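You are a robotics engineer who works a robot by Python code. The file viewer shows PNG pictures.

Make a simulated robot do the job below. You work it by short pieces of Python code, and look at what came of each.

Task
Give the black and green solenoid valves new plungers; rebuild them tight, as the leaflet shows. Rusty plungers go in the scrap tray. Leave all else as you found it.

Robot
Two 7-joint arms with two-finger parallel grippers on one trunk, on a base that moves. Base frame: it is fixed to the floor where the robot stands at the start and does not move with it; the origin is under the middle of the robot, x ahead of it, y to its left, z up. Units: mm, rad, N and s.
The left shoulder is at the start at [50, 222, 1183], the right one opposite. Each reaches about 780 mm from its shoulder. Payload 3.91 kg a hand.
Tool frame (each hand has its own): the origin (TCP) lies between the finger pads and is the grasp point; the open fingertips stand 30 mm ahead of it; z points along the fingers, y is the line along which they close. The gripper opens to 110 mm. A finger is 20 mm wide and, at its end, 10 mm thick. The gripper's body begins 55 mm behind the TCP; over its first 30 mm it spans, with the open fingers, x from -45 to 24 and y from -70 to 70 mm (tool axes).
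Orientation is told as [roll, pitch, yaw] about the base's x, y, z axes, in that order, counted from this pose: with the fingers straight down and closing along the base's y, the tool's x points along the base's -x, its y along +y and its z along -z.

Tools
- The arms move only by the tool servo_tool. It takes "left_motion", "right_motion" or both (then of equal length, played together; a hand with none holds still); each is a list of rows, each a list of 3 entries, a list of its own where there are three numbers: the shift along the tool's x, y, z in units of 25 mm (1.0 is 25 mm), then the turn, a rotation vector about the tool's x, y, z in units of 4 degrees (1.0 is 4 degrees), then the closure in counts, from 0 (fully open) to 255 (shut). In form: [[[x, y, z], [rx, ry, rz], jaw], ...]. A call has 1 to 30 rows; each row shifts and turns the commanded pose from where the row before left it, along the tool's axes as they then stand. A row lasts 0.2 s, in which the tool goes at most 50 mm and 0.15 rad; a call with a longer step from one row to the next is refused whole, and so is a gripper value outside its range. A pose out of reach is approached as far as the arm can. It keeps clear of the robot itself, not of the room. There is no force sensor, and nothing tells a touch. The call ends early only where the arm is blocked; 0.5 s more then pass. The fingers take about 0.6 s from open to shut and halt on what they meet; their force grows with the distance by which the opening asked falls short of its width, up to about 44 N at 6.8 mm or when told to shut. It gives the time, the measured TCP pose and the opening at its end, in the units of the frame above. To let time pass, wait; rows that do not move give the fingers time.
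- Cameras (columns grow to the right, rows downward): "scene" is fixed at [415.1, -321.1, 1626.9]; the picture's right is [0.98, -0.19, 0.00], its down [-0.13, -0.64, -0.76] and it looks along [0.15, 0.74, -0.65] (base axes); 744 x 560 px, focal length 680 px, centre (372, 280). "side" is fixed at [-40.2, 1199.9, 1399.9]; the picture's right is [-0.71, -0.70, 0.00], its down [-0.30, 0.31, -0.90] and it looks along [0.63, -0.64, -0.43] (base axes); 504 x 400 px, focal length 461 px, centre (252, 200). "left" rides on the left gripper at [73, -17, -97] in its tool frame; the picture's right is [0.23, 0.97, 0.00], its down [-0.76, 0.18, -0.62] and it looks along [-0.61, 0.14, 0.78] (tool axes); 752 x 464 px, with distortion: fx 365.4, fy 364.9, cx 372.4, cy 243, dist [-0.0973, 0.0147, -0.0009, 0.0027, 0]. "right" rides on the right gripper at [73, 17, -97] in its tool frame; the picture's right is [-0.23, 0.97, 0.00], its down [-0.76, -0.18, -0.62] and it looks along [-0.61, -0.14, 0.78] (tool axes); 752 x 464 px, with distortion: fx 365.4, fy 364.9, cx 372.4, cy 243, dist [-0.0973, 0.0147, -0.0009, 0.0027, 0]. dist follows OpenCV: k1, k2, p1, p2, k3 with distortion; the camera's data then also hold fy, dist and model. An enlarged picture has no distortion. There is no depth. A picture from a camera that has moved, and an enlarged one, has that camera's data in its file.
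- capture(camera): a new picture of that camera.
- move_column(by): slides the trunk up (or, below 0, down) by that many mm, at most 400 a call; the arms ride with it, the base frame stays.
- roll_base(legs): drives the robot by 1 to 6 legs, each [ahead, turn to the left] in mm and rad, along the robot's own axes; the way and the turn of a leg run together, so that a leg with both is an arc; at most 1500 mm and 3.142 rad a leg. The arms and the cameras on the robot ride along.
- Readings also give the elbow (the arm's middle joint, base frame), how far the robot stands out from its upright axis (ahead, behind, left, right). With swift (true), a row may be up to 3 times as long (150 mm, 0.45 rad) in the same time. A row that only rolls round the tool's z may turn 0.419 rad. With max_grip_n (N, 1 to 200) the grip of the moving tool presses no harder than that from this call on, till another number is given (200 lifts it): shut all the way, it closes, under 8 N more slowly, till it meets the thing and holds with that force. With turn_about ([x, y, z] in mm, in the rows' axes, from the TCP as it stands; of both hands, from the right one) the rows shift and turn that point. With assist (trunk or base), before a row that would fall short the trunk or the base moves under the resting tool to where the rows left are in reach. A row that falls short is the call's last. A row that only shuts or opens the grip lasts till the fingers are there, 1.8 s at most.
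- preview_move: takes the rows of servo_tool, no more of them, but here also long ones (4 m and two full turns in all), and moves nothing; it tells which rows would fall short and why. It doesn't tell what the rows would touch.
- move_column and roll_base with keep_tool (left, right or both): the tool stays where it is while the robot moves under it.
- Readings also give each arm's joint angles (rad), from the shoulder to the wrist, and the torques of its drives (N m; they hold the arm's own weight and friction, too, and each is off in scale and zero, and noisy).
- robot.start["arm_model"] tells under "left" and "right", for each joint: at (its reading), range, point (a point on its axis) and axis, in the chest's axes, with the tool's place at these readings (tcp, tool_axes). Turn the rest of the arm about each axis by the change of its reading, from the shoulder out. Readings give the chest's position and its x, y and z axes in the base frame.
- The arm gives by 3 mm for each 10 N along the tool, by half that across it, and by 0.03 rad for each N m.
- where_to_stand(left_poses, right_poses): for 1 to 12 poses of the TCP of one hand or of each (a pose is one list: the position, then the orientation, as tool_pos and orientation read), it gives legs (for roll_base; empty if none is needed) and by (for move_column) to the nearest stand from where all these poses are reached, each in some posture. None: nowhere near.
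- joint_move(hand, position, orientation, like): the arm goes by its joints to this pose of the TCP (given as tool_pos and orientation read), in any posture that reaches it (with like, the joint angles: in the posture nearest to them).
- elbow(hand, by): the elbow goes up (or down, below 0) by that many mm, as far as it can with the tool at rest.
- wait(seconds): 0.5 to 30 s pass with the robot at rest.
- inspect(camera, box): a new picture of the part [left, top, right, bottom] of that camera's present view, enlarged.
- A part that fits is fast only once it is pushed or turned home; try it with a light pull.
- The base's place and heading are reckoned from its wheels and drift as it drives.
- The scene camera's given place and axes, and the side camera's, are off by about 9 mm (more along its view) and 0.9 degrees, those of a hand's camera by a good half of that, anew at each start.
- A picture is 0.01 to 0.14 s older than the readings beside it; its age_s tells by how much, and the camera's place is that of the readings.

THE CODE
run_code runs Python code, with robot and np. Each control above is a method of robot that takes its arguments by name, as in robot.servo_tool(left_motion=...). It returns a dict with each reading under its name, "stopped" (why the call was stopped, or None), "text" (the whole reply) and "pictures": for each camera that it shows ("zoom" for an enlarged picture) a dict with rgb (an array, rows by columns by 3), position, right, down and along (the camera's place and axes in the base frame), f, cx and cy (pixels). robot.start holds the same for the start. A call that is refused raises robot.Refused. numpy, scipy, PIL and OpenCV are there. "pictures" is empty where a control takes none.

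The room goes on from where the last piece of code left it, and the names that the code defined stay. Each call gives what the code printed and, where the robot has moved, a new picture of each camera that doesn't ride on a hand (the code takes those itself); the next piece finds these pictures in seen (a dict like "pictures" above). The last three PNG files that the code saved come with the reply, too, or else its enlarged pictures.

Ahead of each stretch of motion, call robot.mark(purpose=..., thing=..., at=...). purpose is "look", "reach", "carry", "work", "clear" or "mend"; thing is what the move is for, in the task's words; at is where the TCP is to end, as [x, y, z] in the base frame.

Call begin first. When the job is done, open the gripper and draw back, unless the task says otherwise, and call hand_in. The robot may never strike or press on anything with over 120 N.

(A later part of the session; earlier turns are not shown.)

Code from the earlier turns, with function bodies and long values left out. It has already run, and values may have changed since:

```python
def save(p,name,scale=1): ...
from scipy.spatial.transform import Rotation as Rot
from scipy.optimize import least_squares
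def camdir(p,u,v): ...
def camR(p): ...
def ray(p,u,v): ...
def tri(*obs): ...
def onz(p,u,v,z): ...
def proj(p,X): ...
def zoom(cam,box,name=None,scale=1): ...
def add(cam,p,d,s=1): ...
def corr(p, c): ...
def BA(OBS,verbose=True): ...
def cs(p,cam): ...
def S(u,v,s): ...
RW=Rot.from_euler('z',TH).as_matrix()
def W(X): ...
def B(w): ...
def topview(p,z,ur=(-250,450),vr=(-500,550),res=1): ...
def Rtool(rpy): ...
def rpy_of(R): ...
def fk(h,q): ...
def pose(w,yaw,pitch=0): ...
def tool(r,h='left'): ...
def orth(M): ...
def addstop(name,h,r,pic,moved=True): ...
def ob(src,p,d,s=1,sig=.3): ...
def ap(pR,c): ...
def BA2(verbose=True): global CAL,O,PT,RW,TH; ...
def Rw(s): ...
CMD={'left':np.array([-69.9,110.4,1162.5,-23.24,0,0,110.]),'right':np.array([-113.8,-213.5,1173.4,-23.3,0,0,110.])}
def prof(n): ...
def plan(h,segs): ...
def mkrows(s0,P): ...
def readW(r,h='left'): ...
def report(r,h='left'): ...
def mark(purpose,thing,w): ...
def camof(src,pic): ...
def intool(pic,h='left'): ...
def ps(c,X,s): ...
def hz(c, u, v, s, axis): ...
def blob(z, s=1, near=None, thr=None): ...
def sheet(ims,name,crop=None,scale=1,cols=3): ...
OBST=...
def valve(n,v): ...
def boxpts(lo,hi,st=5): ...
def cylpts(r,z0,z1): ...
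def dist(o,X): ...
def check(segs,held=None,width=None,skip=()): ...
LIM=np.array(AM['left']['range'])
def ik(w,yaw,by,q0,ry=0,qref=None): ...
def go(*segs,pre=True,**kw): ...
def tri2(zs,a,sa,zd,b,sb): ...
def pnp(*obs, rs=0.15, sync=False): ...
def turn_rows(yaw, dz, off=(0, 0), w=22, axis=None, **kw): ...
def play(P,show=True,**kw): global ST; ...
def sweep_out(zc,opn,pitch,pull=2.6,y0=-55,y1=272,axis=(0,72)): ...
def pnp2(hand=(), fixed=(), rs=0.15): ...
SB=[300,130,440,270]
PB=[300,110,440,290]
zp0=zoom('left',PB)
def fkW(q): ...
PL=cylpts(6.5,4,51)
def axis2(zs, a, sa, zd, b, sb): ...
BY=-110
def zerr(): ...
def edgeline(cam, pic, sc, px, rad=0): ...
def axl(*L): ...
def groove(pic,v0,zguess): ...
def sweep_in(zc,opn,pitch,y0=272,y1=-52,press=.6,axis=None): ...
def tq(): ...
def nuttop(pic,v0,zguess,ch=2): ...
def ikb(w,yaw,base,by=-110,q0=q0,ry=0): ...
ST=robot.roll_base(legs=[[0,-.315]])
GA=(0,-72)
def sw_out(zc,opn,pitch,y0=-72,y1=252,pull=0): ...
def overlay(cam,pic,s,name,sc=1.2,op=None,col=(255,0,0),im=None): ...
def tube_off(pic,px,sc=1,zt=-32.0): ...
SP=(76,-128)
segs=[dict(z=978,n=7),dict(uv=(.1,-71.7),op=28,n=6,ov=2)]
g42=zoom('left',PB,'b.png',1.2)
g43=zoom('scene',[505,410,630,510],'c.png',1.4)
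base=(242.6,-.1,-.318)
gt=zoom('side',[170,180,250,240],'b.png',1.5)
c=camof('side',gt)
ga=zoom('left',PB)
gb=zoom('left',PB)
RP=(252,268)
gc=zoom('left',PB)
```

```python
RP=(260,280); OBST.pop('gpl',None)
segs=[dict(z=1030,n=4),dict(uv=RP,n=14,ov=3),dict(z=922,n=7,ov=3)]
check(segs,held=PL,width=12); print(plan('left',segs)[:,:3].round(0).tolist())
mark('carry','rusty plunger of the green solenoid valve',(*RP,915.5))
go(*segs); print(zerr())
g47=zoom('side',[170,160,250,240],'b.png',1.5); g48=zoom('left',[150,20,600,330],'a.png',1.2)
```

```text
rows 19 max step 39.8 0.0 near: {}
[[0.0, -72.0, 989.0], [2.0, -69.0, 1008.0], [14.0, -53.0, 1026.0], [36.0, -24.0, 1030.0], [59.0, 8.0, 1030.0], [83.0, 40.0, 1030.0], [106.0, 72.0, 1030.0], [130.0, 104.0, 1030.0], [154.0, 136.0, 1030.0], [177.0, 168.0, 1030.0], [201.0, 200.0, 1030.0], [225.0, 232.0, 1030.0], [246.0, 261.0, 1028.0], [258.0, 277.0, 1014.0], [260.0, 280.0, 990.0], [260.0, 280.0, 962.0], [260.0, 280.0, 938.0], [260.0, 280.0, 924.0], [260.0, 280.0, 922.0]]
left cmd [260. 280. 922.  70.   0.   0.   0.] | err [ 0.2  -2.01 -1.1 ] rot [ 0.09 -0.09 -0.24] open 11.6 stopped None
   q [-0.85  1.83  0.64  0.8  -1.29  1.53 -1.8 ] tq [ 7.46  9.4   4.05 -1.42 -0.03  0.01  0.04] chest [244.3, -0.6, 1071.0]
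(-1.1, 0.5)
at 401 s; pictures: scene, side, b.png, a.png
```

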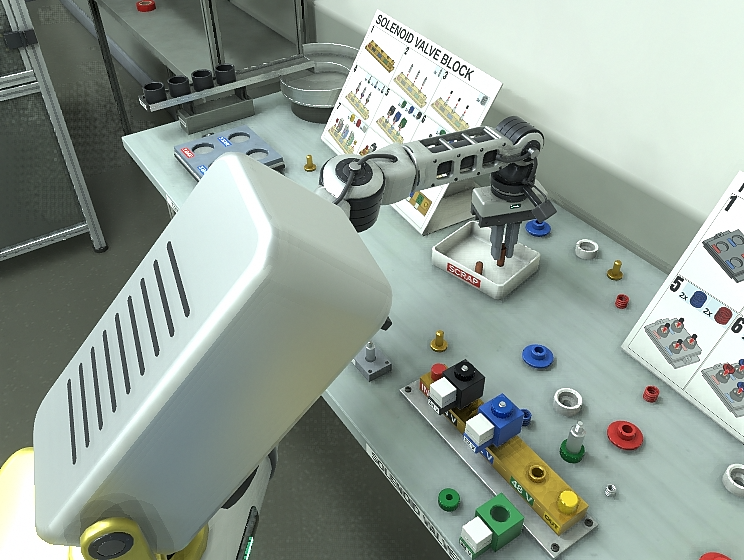

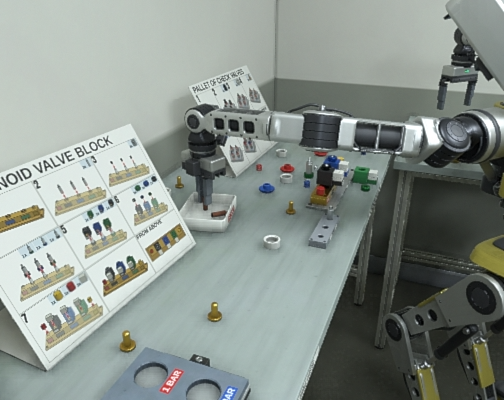

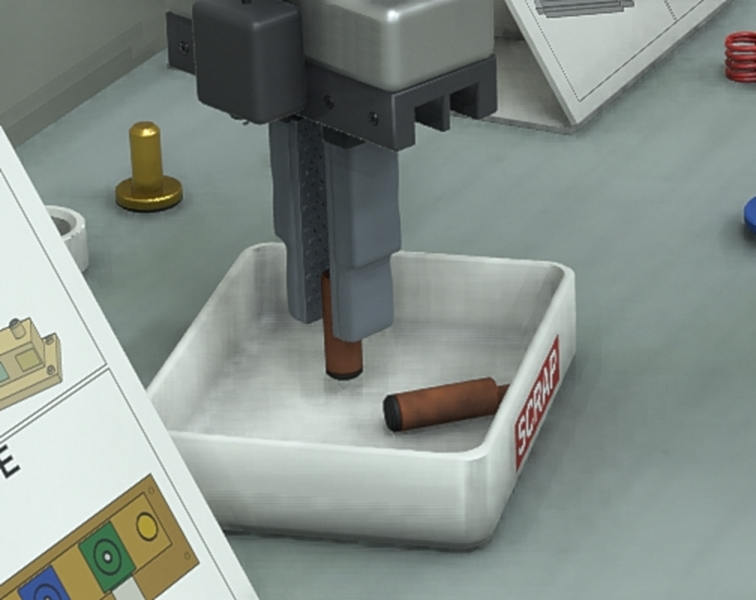

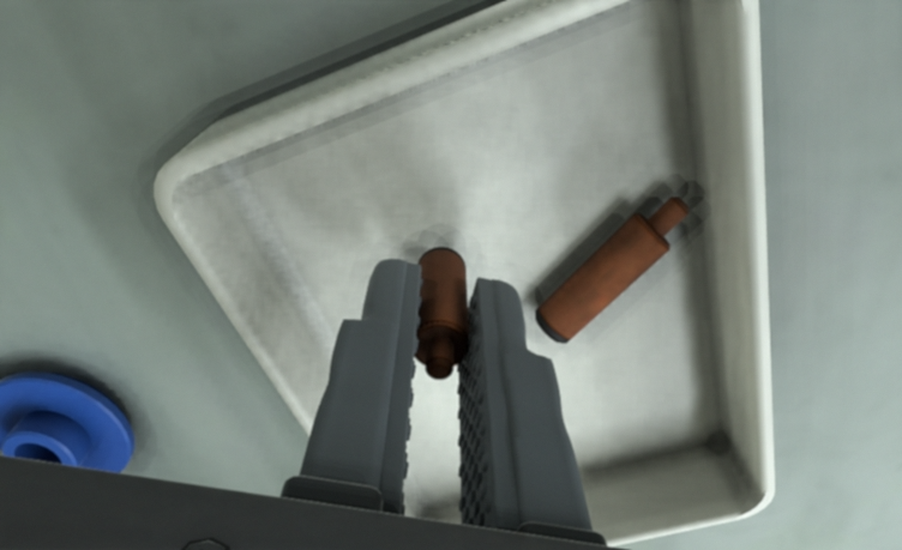

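```python
go(dict(z=915.2,n=3)); print(zerr())
mark('clear','rusty plunger of the green solenoid valve',(*RP,975))
go(dict(op=30,n=1),show=False); g49=zoom('side',[170,160,250,240],'b.png',1.2)
N1=(-50.1,218.5)
segs=[dict(z=985,n=5),dict(uv=N1,op=32,n=13,ov=2),dict(z=955,n=4,ov=4)]
check(segs); P=plan('left',segs+[dict(z=914.7,n=4)]); print(P[:,:3].round(0).tolist())
print(robot.preview_move(left_motion=mkrows(CMD['left'],P))['text'])
```

```text
left cmd [260.  280.  915.2  70.    0.    0.    0. ] | err [ 1.17 -1.01 -0.5 ] rot [ 0.05 -0.2  -0.24] open 11.6 stopped None
   q [-0.86  1.83  0.64  0.8  -1.29  1.51 -1.8 ] tq [ 7.    9.23  4.01 -1.7   0.02 -0.01  0.02] chest [244.2, -0.7, 1071.0]
(-0.5, 1.83)
rows 16 max step 31.7 0.0 near: {}
[[260.0, 280.0, 919.0], [260.0, 280.0, 937.0], [260.0, 280.0, 964.0], [257.0, 279.0, 981.0], [242.0, 276.0, 985.0], [213.0, 271.0, 985.0], [182.0, 265.0, 985.0], [151.0, 258.0, 985.0], [120.0, 252.0, 985.0], [89.0, 246.0, 985.0], [58.0, 240.0, 985.0], [27.0, 234.0, 985.0], [-4.0, 228.0, 982.0], [-32.0, 222.0, 970.0], [-47.0, 219.0, 958.0], [-50.0, 218.0, 955.0], [-50.0, 218.0, 951.0], [-50.0, 218.0, 935.0], [-50.0, 218.0, 918.0], [-50.0, 218.0, 915.0]]
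left hand would fall short: row 10, 11, 12 (row 10: joint 1, 6 at its end (1 is at the shoulder); short by 11.0 mm and 0.0 rad; another posture of the arm reaches the last pose; with assist the robot looks for a place from which the rows are in reach)
at 402 s; pictures: scene, side, b.png
```

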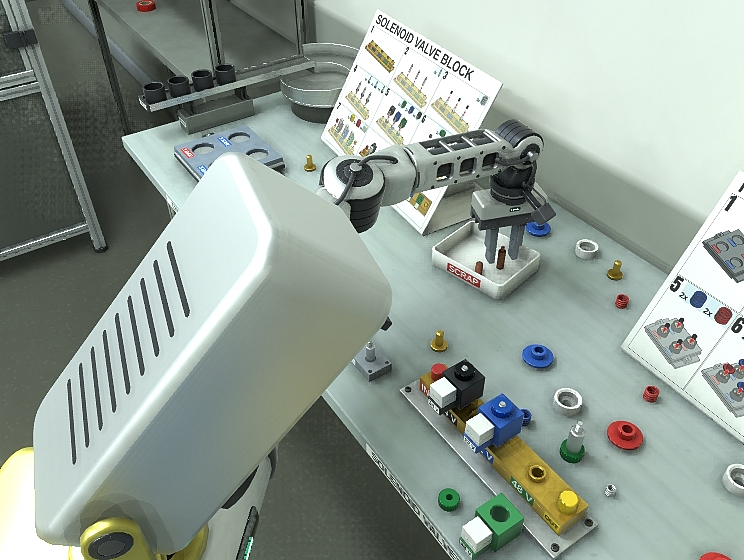

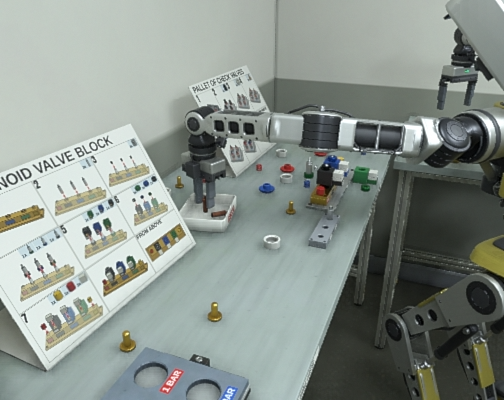

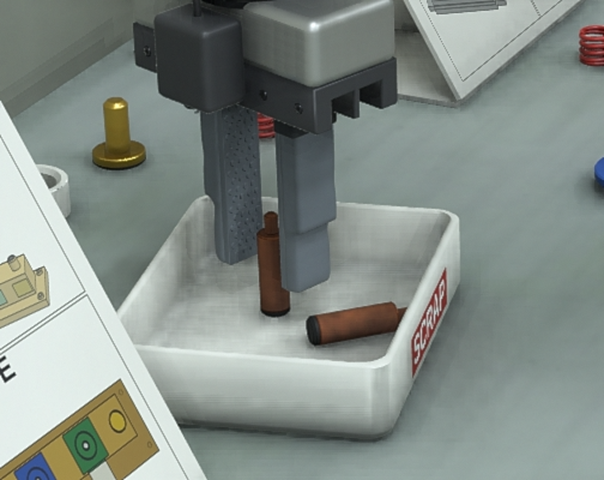

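```python
def pv(segs):
    P=plan('left',segs); t=robot.preview_move(left_motion=mkrows(CMD['left'],P[:30]))['text']; print(len(P),t[:210]); return t
for zt in (985,965,955):
    for n in (13,20):
        print(zt,n,end=' '); pv([dict(z=zt,n=4),dict(uv=N1,op=32,n=n,ov=1),dict(z=950,n=4,ov=4),dict(z=914.7,n=3)])
for yw in (20,120):
    print('yaw',yw,end=' '); pv([dict(z=965,n=4),dict(uv=N1,op=32,yaw=yw,n=18,ov=1),dict(z=950,n=4,ov=4),dict(z=914.7,n=3)])
print(ST['left_elbow'],W(ST['left_elbow']))
```

```text
985 13 19 left hand would fall short: row 10, 11, 12 (row 10: joint 1, 6 at its end (1 is at the shoulder); short by 11.0 mm and 0.0 rad; another posture of the arm reaches the last pose; with assist the robot looks for 
985 20 26 left hand would fall short: row 14, 15, 16, 17, 19 (row 14: joint 1, 6 at its end (1 is at the shoulder); short by 10.0 mm and 0.0 rad; another posture of the arm reaches the last pose; with assist the robot lo
965 13 19 left hand would fall short: row 13 (row 13: joint 1, 6 at its end (1 is at the shoulder); short by 21.0 mm and 0.0 rad; another posture of the arm reaches the last pose; with assist the robot looks for a place 
965 20 26 left hand would fall short: row 19 (row 19: joint 1, 6 at its end (1 is at the shoulder); short by 19.0 mm and 0.0 rad; another posture of the arm reaches the last pose; with assist the robot looks for a place 
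955 13 19 every row is in reach
955 20 26 every row is in reach
yaw 20 24 left hand would fall short: row 17 (row 17: joint 1, 6 at its end (1 is at the shoulder); short by 21.0 mm and 0.052 rad; another posture of the arm reaches the last pose; with assist the robot looks for a plac
yaw 120 24 left hand would fall short: row 17 (row 17: joint 1, 6 at its end (1 is at the shoulder); short by 21.0 mm and 0.052 rad; another posture of the arm reaches the last pose; with assist the robot looks for a plac
[524.5, 441.8, 1115.3] [ -28.35  294.61 1115.3 ]
at 402 s; pictures: scene, side
```

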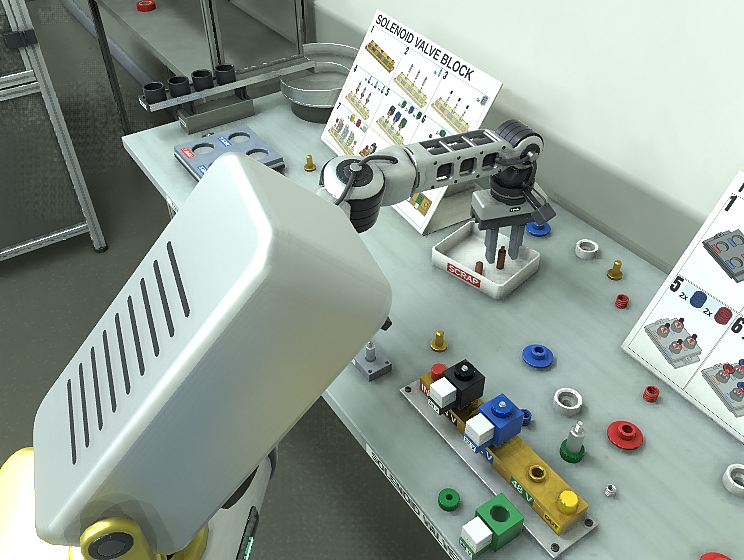

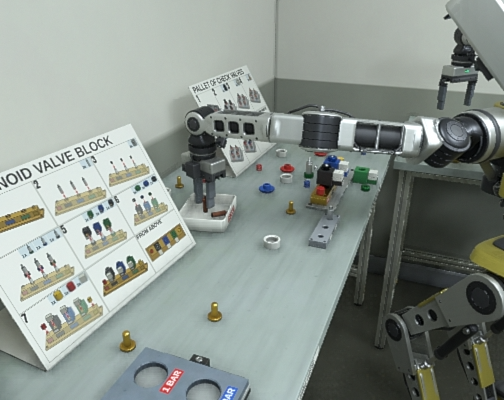

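```python
def ikq(w,yaw,q1,q0):
    Rb=Rot.from_euler('z',base[2]).as_matrix(); s=np.array([*w,yaw,0,0,0]); Rt=Rb.T@RW@Rw(s); pt=Rb.T@(B(w)-np.array([base[0],base[1],1183.4+BY]))
    def f(q):
        p,R,_=fk('left',q); return np.r_[(p-pt),200*Rot.from_matrix(R@Rt.T).as_rotvec(),50*(q[0]-q1)]
    s=least_squares(f,q0); return s.x,np.linalg.norm(s.fun[:6])
def fkW(q):
    Rb=Rot.from_euler('z',base[2]).as_matrix(); p,R,J=fk('left',q); T=lambda p:W(Rb@p+np.array([base[0],base[1],1183.4+BY]))
    return T(p),RW.T@Rb@R,[T(np.array(j)) for j in J]
qn=np.array(ST['left_joint angles'])
for q1 in (-1,-.6,-.2,.2,.6,1.0,1.3):
    for z in (915,1000):
        q,e=ikq((*N1,z),70,q1,np.array([q1,2,-q1*.8,2.4,-1.3,1.5,-1]))
        p,R,J=fkW(q); print(q1,z,np.round(q,2),round(e,2),'elbow',np.round(J[3]))
```

```text
-1 915 [-1.    0.89  1.42  2.42 -1.58  2.03 -1.01] 0.0 elbow [-224.  410.  977.]
-1 1000 [-1.    1.08  1.72  2.33 -1.28  2.23 -0.85] 0.0 elbow [-175.  406. 1010.]
-0.6 915 [-0.6   0.82  1.23  2.42 -1.69  2.31 -1.03] 0.0 elbow [-201.  373.  913.]
-0.6 1000 [-0.6   1.09  1.46  2.33 -1.31  2.41 -0.78] 0.0 elbow [-147.  381.  972.]
-0.2 915 [-0.2   2.94 -1.09  2.42  0.19  0.46 -2.46] 0.0 elbow [-177.  146. 1354.]
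-0.2 1000 [-0.2   3.24 -1.2   2.33  0.3   0.86 -2.59] 0.0 elbow [-235.   81. 1364.]
0.2 915 [ 0.2   2.72 -1.02  2.42 -0.74  0.6  -1.58] 0.0 elbow [-218.  264. 1335.]
0.2 1000 [ 0.2   3.03 -0.98  2.33 -0.3   0.86 -1.97] 0.0 elbow [-280.  201. 1364.]
0.6 915 [ 0.6   2.51 -1.05  2.42 -1.14  0.93 -1.23] 0.0 elbow [-244.  355. 1270.]
0.6 1000 [ 0.6   2.73 -0.85  2.33 -0.79  1.13 -1.46] 0.0 elbow [-294.  325. 1301.]
1.0 915 [ 1.    2.36 -1.17  2.42 -1.32  1.26 -1.1 ] 0.0 elbow [-252.  408. 1187.]
1.0 1000 [ 1.    2.43 -0.86  2.33 -1.05  1.5  -1.17] 0.0 elbow [-272.  402. 1201.]
1.3 915 [ 1.3   2.29 -1.3   2.42 -1.4   1.48 -1.05] 0.0 elbow [-250.  425. 1127.]
1.3 1000 [ 1.3   2.26 -0.94  2.33 -1.15  1.74 -1.04] 0.0 elbow [-245.  424. 1132.]
at 402 s; pictures: none, as the robot has not moved
```

```python
for za,zb,q1 in ((1000,975,1.0),(990,965,1.0),(1000,975,.8)):
    qa,e=ikq((*RP,za),70,-.87,qn); qb,e2=ikq((*N1,zb),70,q1,np.array([1,2.4,-1,2.4,-1.3,1.5,-1]))
    print(np.round(qa,2),e,np.round(qb,2),e2)
    for f in np.linspace(0,1,9):
        p,R,J=fkW(qa+(qb-qa)*f); print('  ',np.round(p),'tilt',round(np.degrees(np.arccos(-R[2,2]))),'elbow',np.round(J[3]))
for q1 in (-.87,-.6,-.3,0,.3):
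    q,e=ikq((*RP,985),70,q1,np.array([q1,1.9,-q1*.8,.8,-1.1,1.5,-1.8])); print(np.round(q,2),round(e,2),np.round(fkW(q)[2][3]))
```

```text
[-0.87  1.91  0.91  0.63 -1.45  1.75 -1.86] 1.1719564008657947e-11 [ 1.    2.42 -0.94  2.36 -1.12  1.42 -1.15] 2.9705342261381924e-13
code146:5: RuntimeWarning: invalid value encountered in arccos
  p,R,J=fkW(qa+(qb-qa)*f); print('  ',np.round(p),'tilt',round(np.degrees(np.arccos(-R[2,2]))),'elbow',np.round(J[3]))
Traceback (most recent call last):
  File "code146", line 5, in <module>
    p,R,J=fkW(qa+(qb-qa)*f); print('  ',np.round(p),'tilt',round(np.degrees(np.arccos(-R[2,2]))),'elbow',np.round(J[3]))
                                                           ~~~~~^^^^^^^^^^^^^^^^^^^^^^^^^^^^^^^^
ValueError: cannot convert float NaN to integer
at 402 s; pictures: none, as the robot has not moved
```

```python
for za,zb,q1 in ((990,975,1.0),(990,975,.8)):
    qa,e=ikq((*RP,za),70,-.87,qn); qb,e2=ikq((*N1,zb),70,q1,np.array([1,2.4,-1,2.4,-1.3,1.5,-1]))
    print(np.round(qa,2),np.round(qb,2))
    for f in np.linspace(0,1,9):
        p,R,J=fkW(qa+(qb-qa)*f); print('  ',np.round(p),'tilt',round(np.degrees(np.arccos(min(1,-R[2,2])))),'elbow',np.round(J[3]))
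for q1 in (-.87,-.6,-.3,0,.3):
    q,e=ikq((*RP,985),70,q1,np.array([q1,1.9,-q1*.8,.8,-1.1,1.5,-1.8])); print(np.round(q,2),round(e,2),np.round(fkW(q)[2][3]))
```

```text
[-0.87  1.89  0.88  0.66 -1.43  1.72 -1.85] [ 1.    2.42 -0.94  2.36 -1.12  1.42 -1.15]
   [260. 280. 990.] tilt 0 elbow [ -25.  281. 1134.]
   [ 259.  229. 1031.] tilt 6 elbow [ -33.  279. 1164.]
   [ 242.  196. 1063.] tilt 11 elbow [ -49.  284. 1193.]
   [ 212.  183. 1083.] tilt 15 elbow [ -74.  296. 1219.]
   [ 174.  187. 1088.] tilt 17 elbow [-106.  313. 1239.]
   [ 128.  202. 1077.] tilt 17 elbow [-144.  335. 1248.]
   [  76.  220. 1053.] tilt 14 elbow [-185.  359. 1245.]
   [  16.  229. 1016.] tilt 9 elbow [-228.  383. 1229.]
   [-50. 219. 975.] tilt 0 elbow [-269.  404. 1198.]
[-0.87  1.89  0.88  0.66 -1.43  1.72 -1.85] [ 0.8   2.54 -0.91  2.36 -1.02  1.25 -1.25]
   [260. 280. 990.] tilt 0 elbow [ -25.  281. 1134.]
   [ 263.  221. 1028.] tilt 6 elbow [ -31.  274. 1165.]
   [ 248.  180. 1058.] tilt 12 elbow [ -45.  275. 1197.]
   [ 220.  162. 1076.] tilt 16 elbow [ -69.  281. 1227.]
   [ 182.  164. 1079.] tilt 18 elbow [-100.  294. 1252.]
   [ 137.  182. 1069.] tilt 18 elbow [-139.  312. 1268.]
   [  83.  205. 1047.] tilt 15 elbow [-183.  333. 1274.]
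   [  20.  221. 1014.] tilt 9 elbow [-230.  355. 1267.]
   [-50. 218. 975.] tilt 0 elbow [-278.  376. 1247.]
[-0.87  1.89  0.86  0.67 -1.42  1.71 -1.84] 0.0 [ -25.  282. 1132.]
[-0.62  2.08  0.    0.69 -0.79  1.5  -1.94] 1.04 [ -29.  261. 1180.]
[-0.5   2.04  0.    0.8  -0.91  1.48 -1.87] 8.28 [ -40.  278. 1182.]
[-0.38  1.99  0.    0.89 -1.02  1.47 -1.81] 15.67 [ -50.  295. 1178.]
[-0.23  1.92  0.    0.98 -1.16  1.48 -1.75] 24.1 [ -60.  315. 1167.]
at 402 s; pictures: none, as the robot has not moved
```

```python
go(dict(z=988,n=5))
qb,e2=ikq((*N1,968),70,1.0,np.array([1,2.4,-1,2.4,-1.3,1.5,-1]))
ang=np.arctan2(RW[1,0],RW[0,0]); pb=B((*N1,968))-np.r_[CAL['dr'][:2],0]
mark('reach','new plunger',(*N1,914.7))
ST=robot.joint_move(hand='left',position=[float(a) for a in pb],orientation=[0,0,float(ang+np.radians(70))],like=[float(a) for a in qb])
CMD['left']=np.array([*N1,968,70,0,0,30.]); report(ST); print(ST['left_elbow'])
g50=zoom('left',[200,60,540,300],'a.png',1.3); g51=zoom('scene',[335,300,415,385],'c.png',1.2); g52=zoom('side',[290,180,365,255],'b.png',1.5)
```

```text
left cmd [260. 280. 988.  70.   0.   0.  30.] | err [ 1.67 -1.12 -0.9 ] rot [-0.02 -0.23 -0.07] open 30.4 stopped None
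   q [-0.73  1.91  0.63  0.7  -1.31  1.67 -1.84] tq [ 7.35 11.11  3.45 -1.1  -0.07  0.03  0.07] chest [244.2, -0.7, 1071.0]
left cmd [-50.1 218.5 968.   70.    0.    0.   30. ] | err [-0.33  0.94  0.4 ] rot [-0.06 -0.34  0.28] open 30.4 stopped None
   q [ 1.    2.44 -0.97  2.38 -1.13  1.4  -1.15] tq [-1.94  4.68  4.07 -2.45  0.   -0.02  0.02] chest [243.3, 0.1, 1071.7]
[259.8, 443.7, 1196.8]
at 407 s; pictures: scene, side, a.png, c.png, b.png
```

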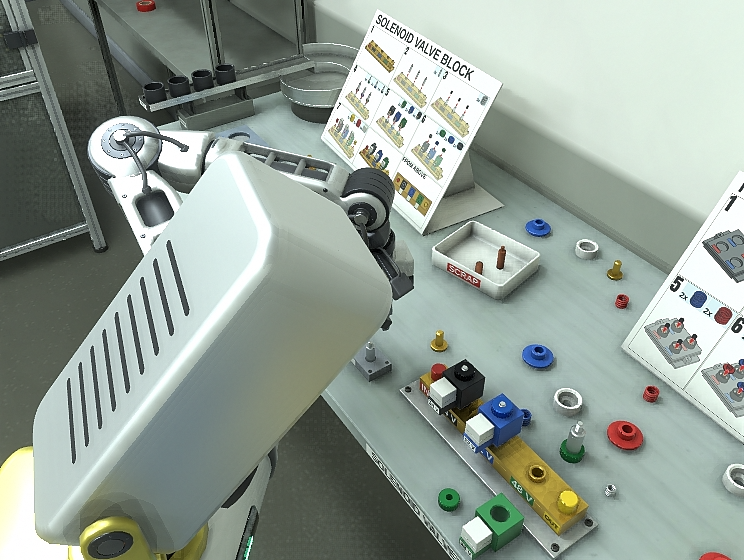

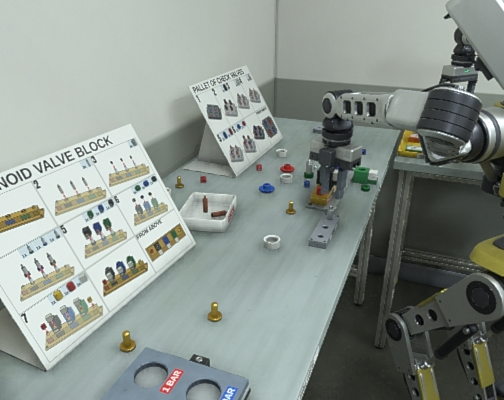

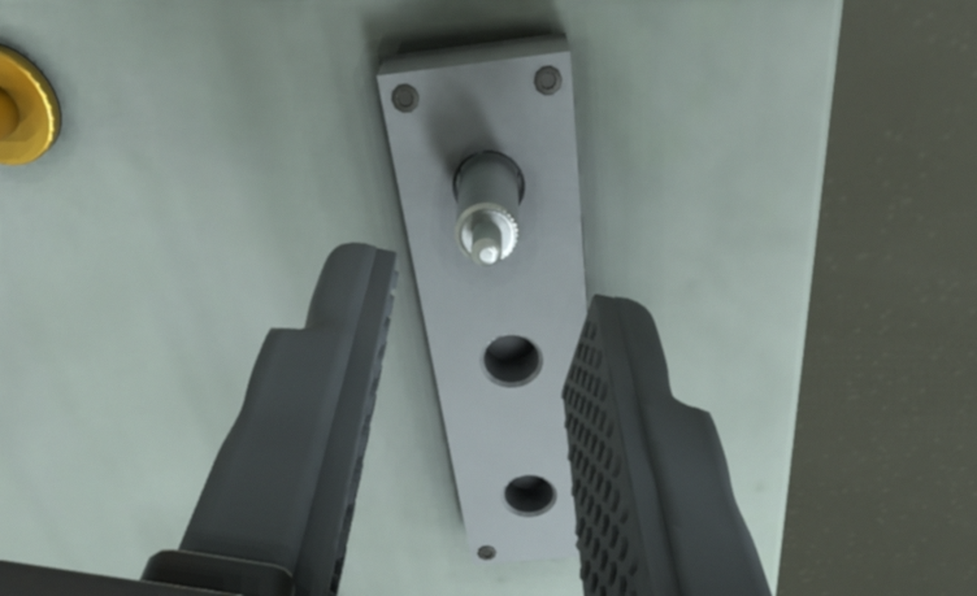

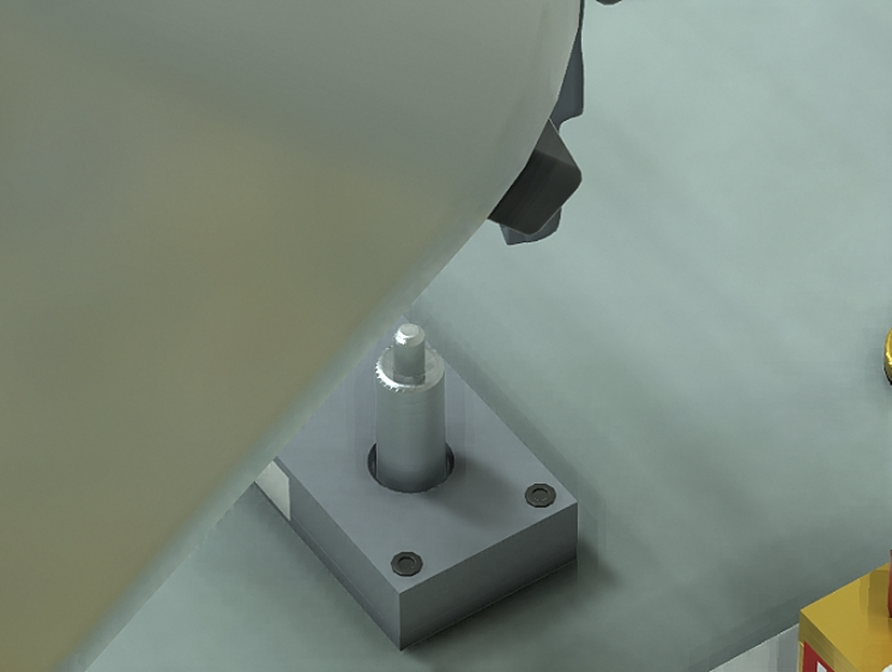

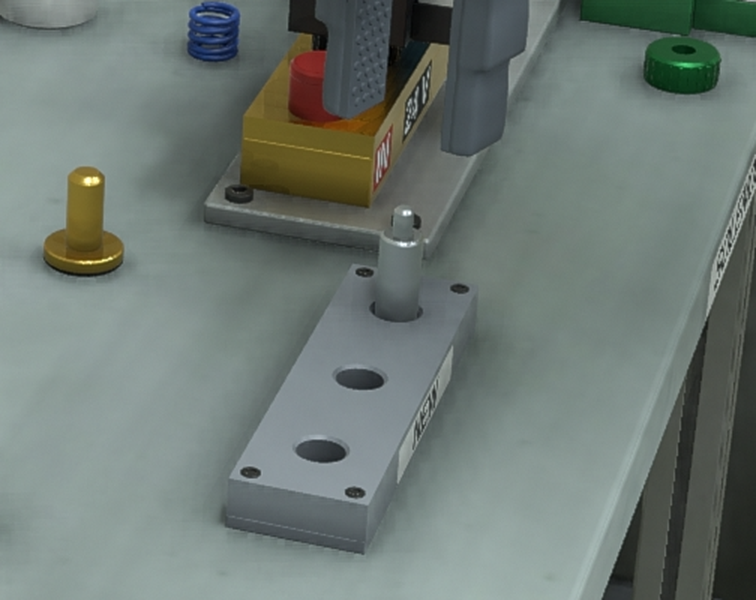

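```python
s=pnp2(hand=[(g50,1.3,{'n1':(487,252),'r1':(548,80),'r2':(405,98),'r4':(486,552),'hole':(512,360)})],fixed=[('scene',g51,1.2,{(1,-1):(507,245)}),('side',g52,1.5,{(-1,-1):(350,117),(-1,1):(442,152)})])
X=tri2(g51,(408,331),1.2,g52,(403,209),1.5)
segs=[dict(z=914.7,n=4),dict(z=1000,n=5),dict(uv=(-45,120),z=1030,n=6),dict(uv=(0,-72),n=8),dict(z=958,n=4)]
pv(segs)
```

```text
true [-50.56 218.47 969.11  70.28  -0.44  -0.02] off [-0.46 -0.03  1.11  0.28 -0.44 -0.02] res [0.2  0.21 0.06 0.21 0.21 0.13 0.7  0.81]
tri [-49.79 219.   910.98] [0.18 0.18]
27 every row is in reach
at 407 s; pictures: scene, side
```

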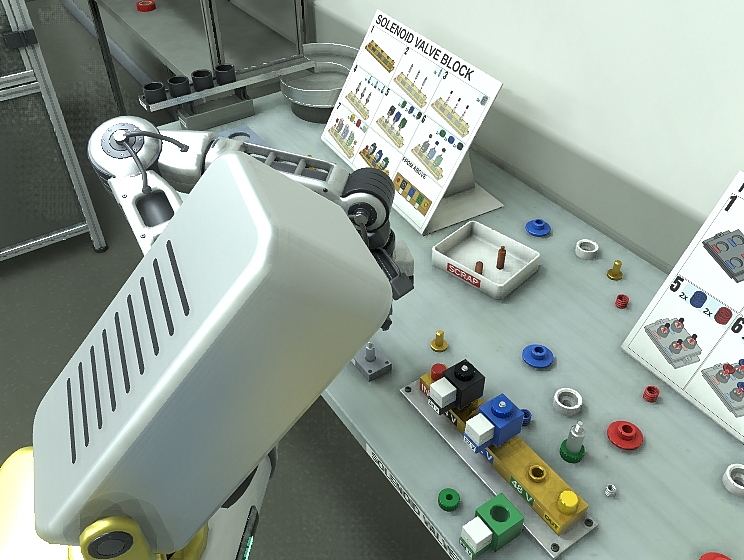

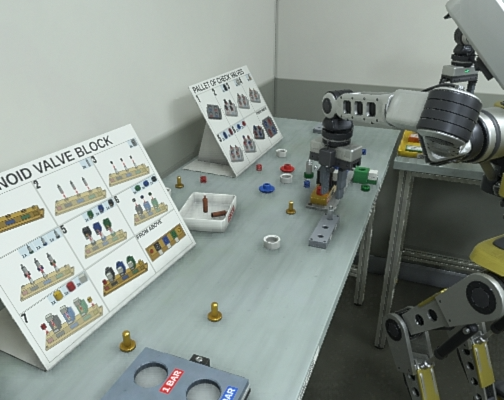

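```python
CMD['left'][:3]=[-50.5,218.5,968.9]
go(dict(uv=(-50,218.7),z=914.8,op=26,n=6)); print(zerr())
g53=zoom('left',PB); sheet([zp0,g53],'a.png',cols=2); g54=zoom('scene',[335,320,415,385],'c.png',1.2); g55=zoom('side',[300,190,360,250],'b.png',1.5)
```

```text
left cmd [-50.  218.7 914.8  70.    0.    0.   26. ] | err [-0.01  1.21 -2.5 ] rot [-0.13 -0.2   0.28] open 26.1 stopped None
   q [ 1.01  2.37 -1.19  2.43 -1.33  1.26 -1.1 ] tq [-1.57  4.83  4.28 -1.5   0.    0.07  0.01] chest [244.3, -0.5, 1072.8]
(-2.5, -1.17)
at 409 s; pictures: scene, side, a.png, c.png, b.png
```

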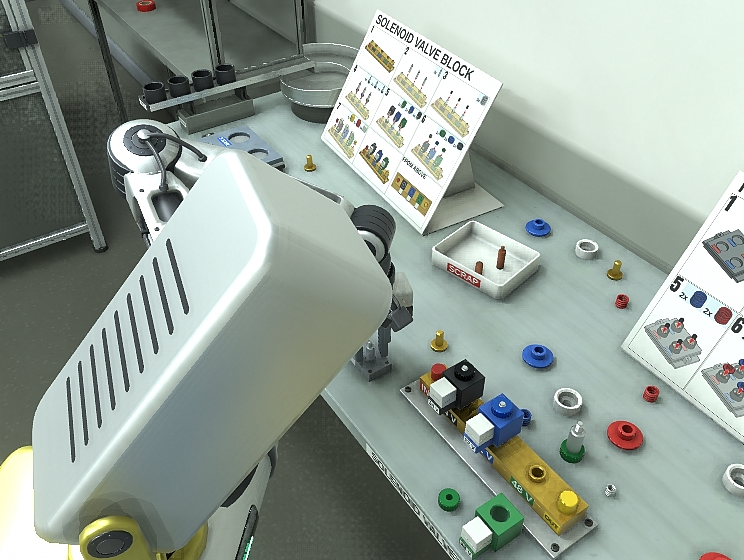

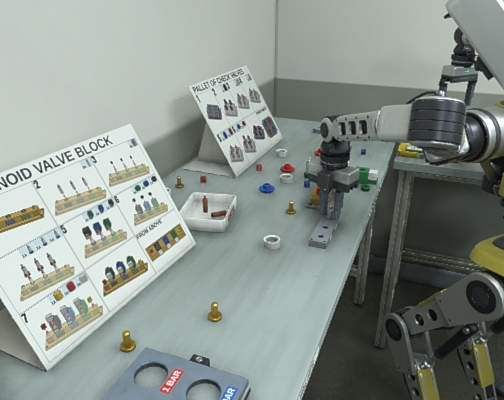

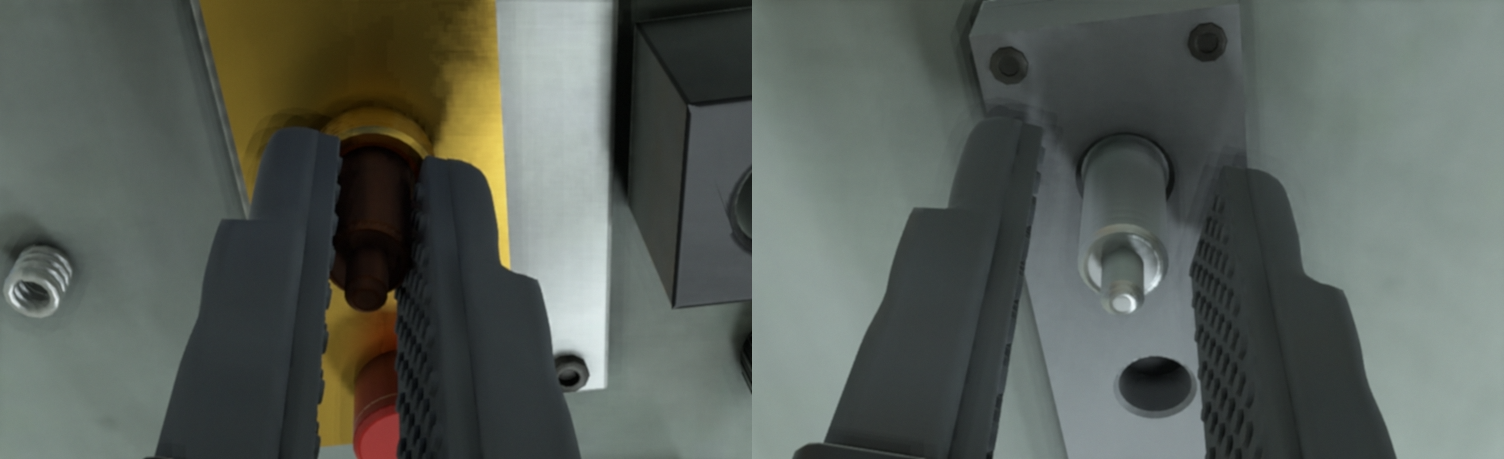

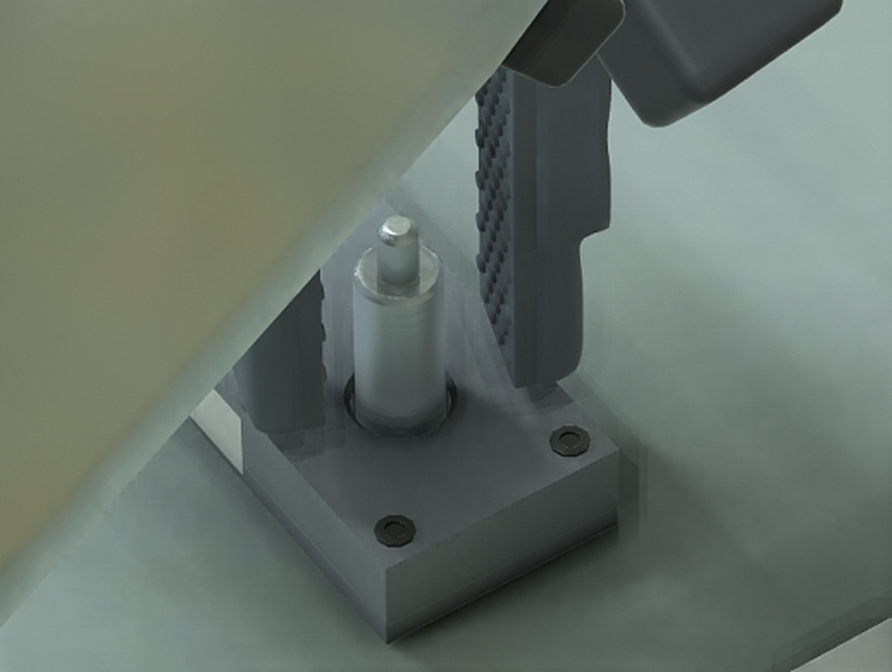

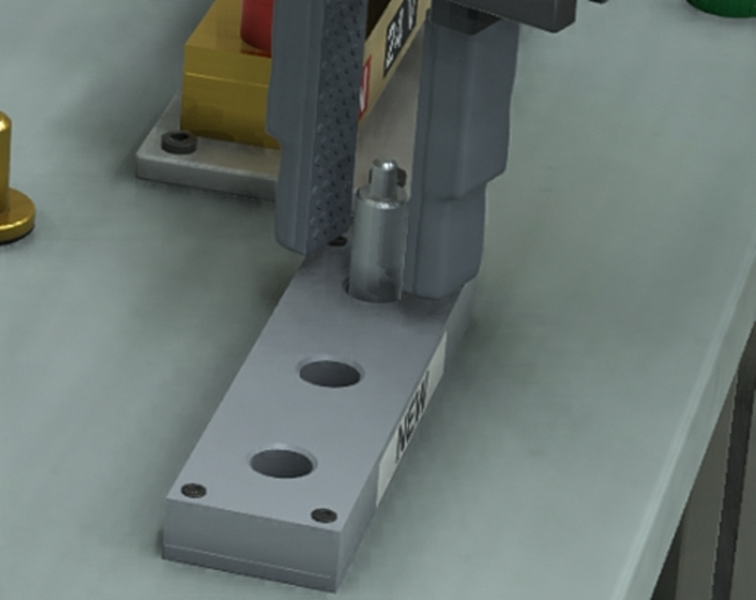

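```python
s=pnp2(hand=[(g53,1,{'n1':(371,301),'r1':(455,41),'r2':(256,65),'hole':(404,387)})],fixed=[('scene',g54,1.2,{(1,-1):(514,387),(1,1):(323,426)}),('side',g55,1.5,{(-1,-1):(305,255),(-1,1):(402,293)})])
go(dict(du=-.4,n=1),dict(op=0,n=1),max_grip_n=25); ga=zoom('left',PB)
mark('carry','new plunger',(0,-72,936.5))
go(dict(z=965,n=5)); gb=zoom('left',PB); sheet([ga,gb],'a.png',cols=2); g56=zoom('side',[300,180,360,240],'b.png',1.5); g57=zoom('scene',[335,300,415,385],'c.png',1.2)
segs=[dict(z=1030,n=5),dict(uv=GA,n=12,ov=4),dict(z=962,n=6,ov=1)]
check(segs,held=PL,width=12); pv(segs); print(plan('left',segs)[:,:3].round(0).tolist())
```

```text
true [-49.48 218.94 913.94  70.29  -0.26   0.05] off [ 0.52  0.24 -0.86  0.29 -0.26  0.05] res [0.12 0.22 0.03 0.09 0.13 0.25 0.49 0.21]
left cmd [-50.4 218.7 914.8  70.    0.    0.    0. ] | err [ 0.36  2.42 -1.5 ] rot [-0.06 -0.34  0.28] open 11.7 stopped None
   q [ 1.01  2.38 -1.19  2.43 -1.33  1.26 -1.1 ] tq [-1.61  4.48  4.12 -1.44 -0.01  0.    0.04] chest [244.3, -0.5, 1072.8]
left cmd [-50.4 218.7 965.   70.    0.    0.    0. ] | err [-0.55 -0.24 -0.2 ] rot [ 0.14 -0.29  0.22] open 11.7 stopped None
   q [ 1.11  2.38 -1.01  2.39 -1.19  1.48 -1.11] tq [-2.15  3.42  4.17 -2.29 -0.04  0.01  0.07] chest [244.3, -0.6, 1072.7]
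rows 18 max step 34.1 0.0 near: {('held', 'n1'): 4.7, ('held', 'gboss'): 9.0}
18 every row is in reach
[[-50.0, 219.0, 968.0], [-50.0, 216.0, 985.0], [-47.0, 200.0, 1010.0], [-42.0, 170.0, 1027.0], [-36.0, 138.0, 1030.0], [-31.0, 106.0, 1030.0], [-25.0, 73.0, 1030.0], [-20.0, 41.0, 1030.0], [-14.0, 9.0, 1030.0], [-8.0, -24.0, 1030.0], [-3.0, -53.0, 1030.0], [-1.0, -69.0, 1030.0], [0.0, -72.0, 1028.0], [0.0, -72.0, 1017.0], [0.0, -72.0, 996.0], [0.0, -72.0, 975.0], [0.0, -72.0, 964.0], [0.0, -72.0, 962.0]]
at 412 s; pictures: scene, side, a.png, b.png, c.png
```

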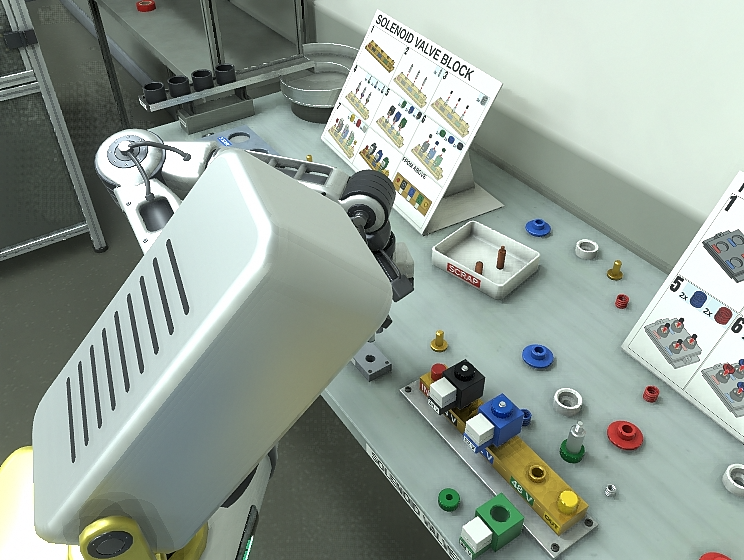

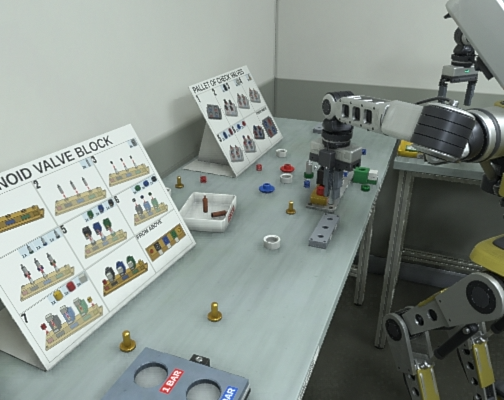

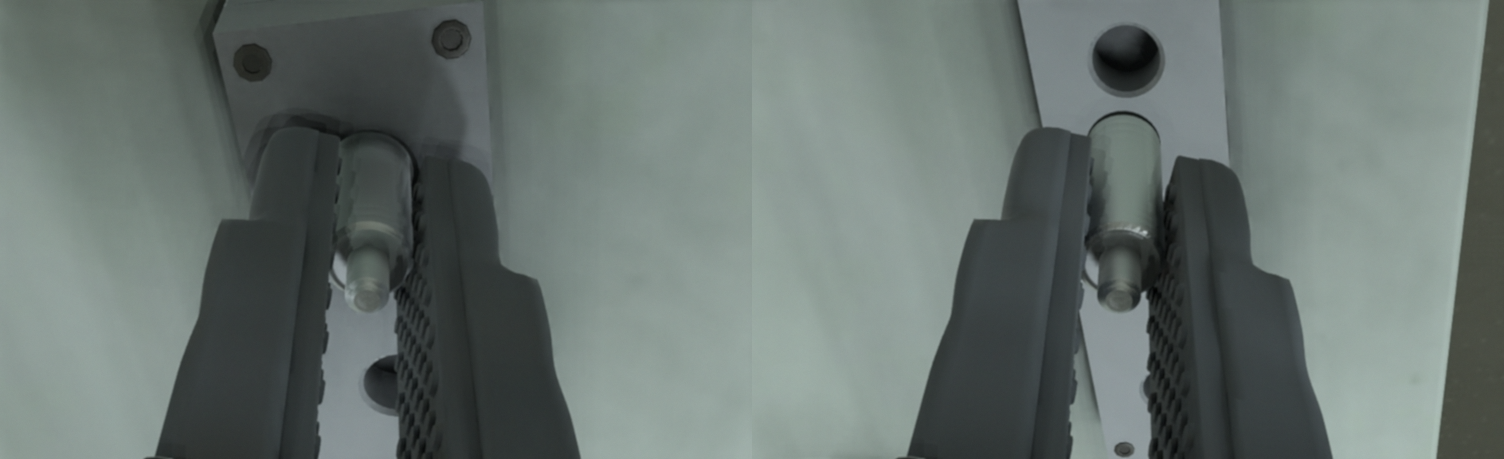

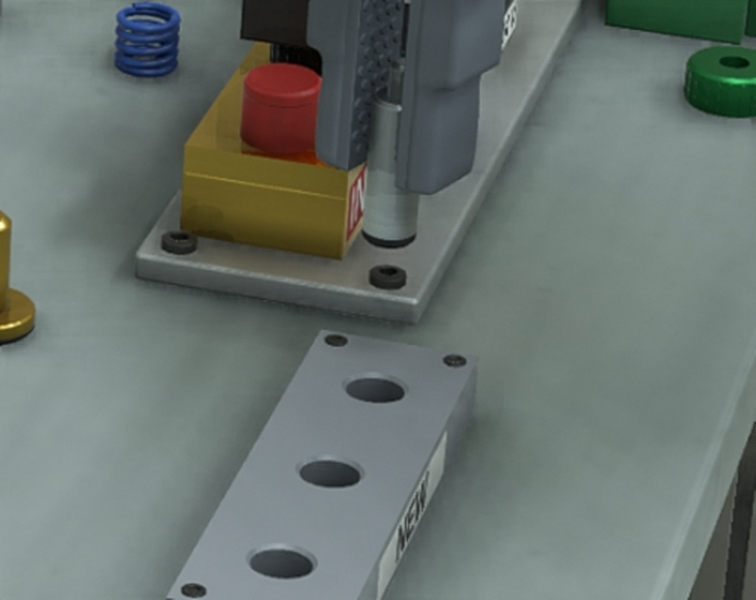

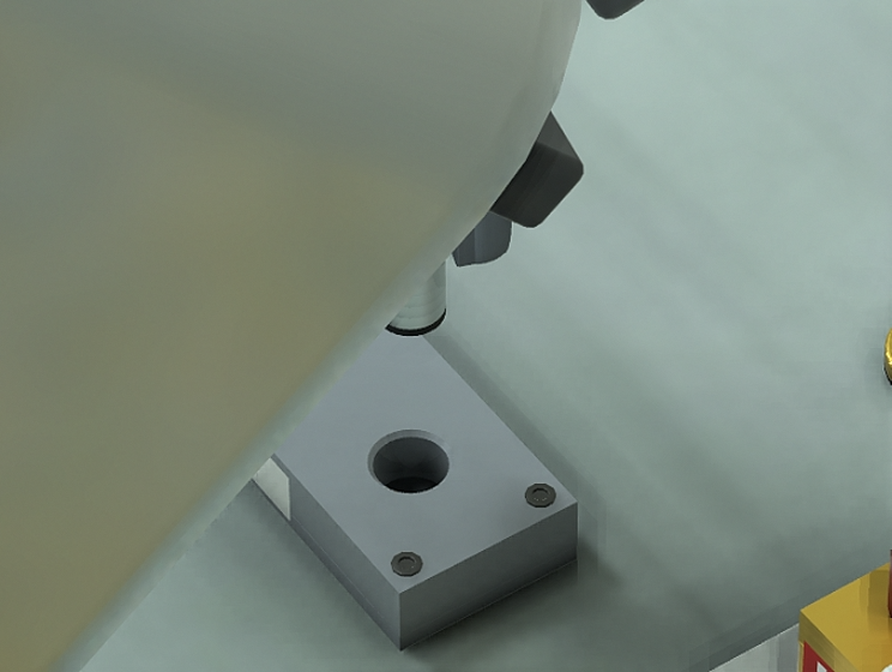

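```python
OBST.pop('n1',None)
segs=[dict(z=1038,n=5),dict(uv=GA,n=14,ov=4),dict(z=961,n=6,ov=1)]
go(*segs); print(zerr())
GB=[512,430,572,495]
g58=zoom('scene',GB,'c.png',1.3); g59=zoom('left',PB,'a.png',1.3); g60=zoom('side',[315,130,365,180],'b.png',1.4)
```

```text
left cmd [  0. -72. 961.  70.   0.   0.   0.] | err [-0.2   0.78 -1.  ] rot [ 0.12 -0.17  0.39] open 11.7 stopped None
   q [-0.58  2.35  0.58  2.   -1.03  1.2  -0.42] tq [ 9.39  4.54  4.51 -2.73 -0.04 -0.04  0.06] chest [244.8, 0.4, 1072.0]
(-1.0, 0.07)
at 416 s; pictures: scene, side, c.png, a.png, b.png
```

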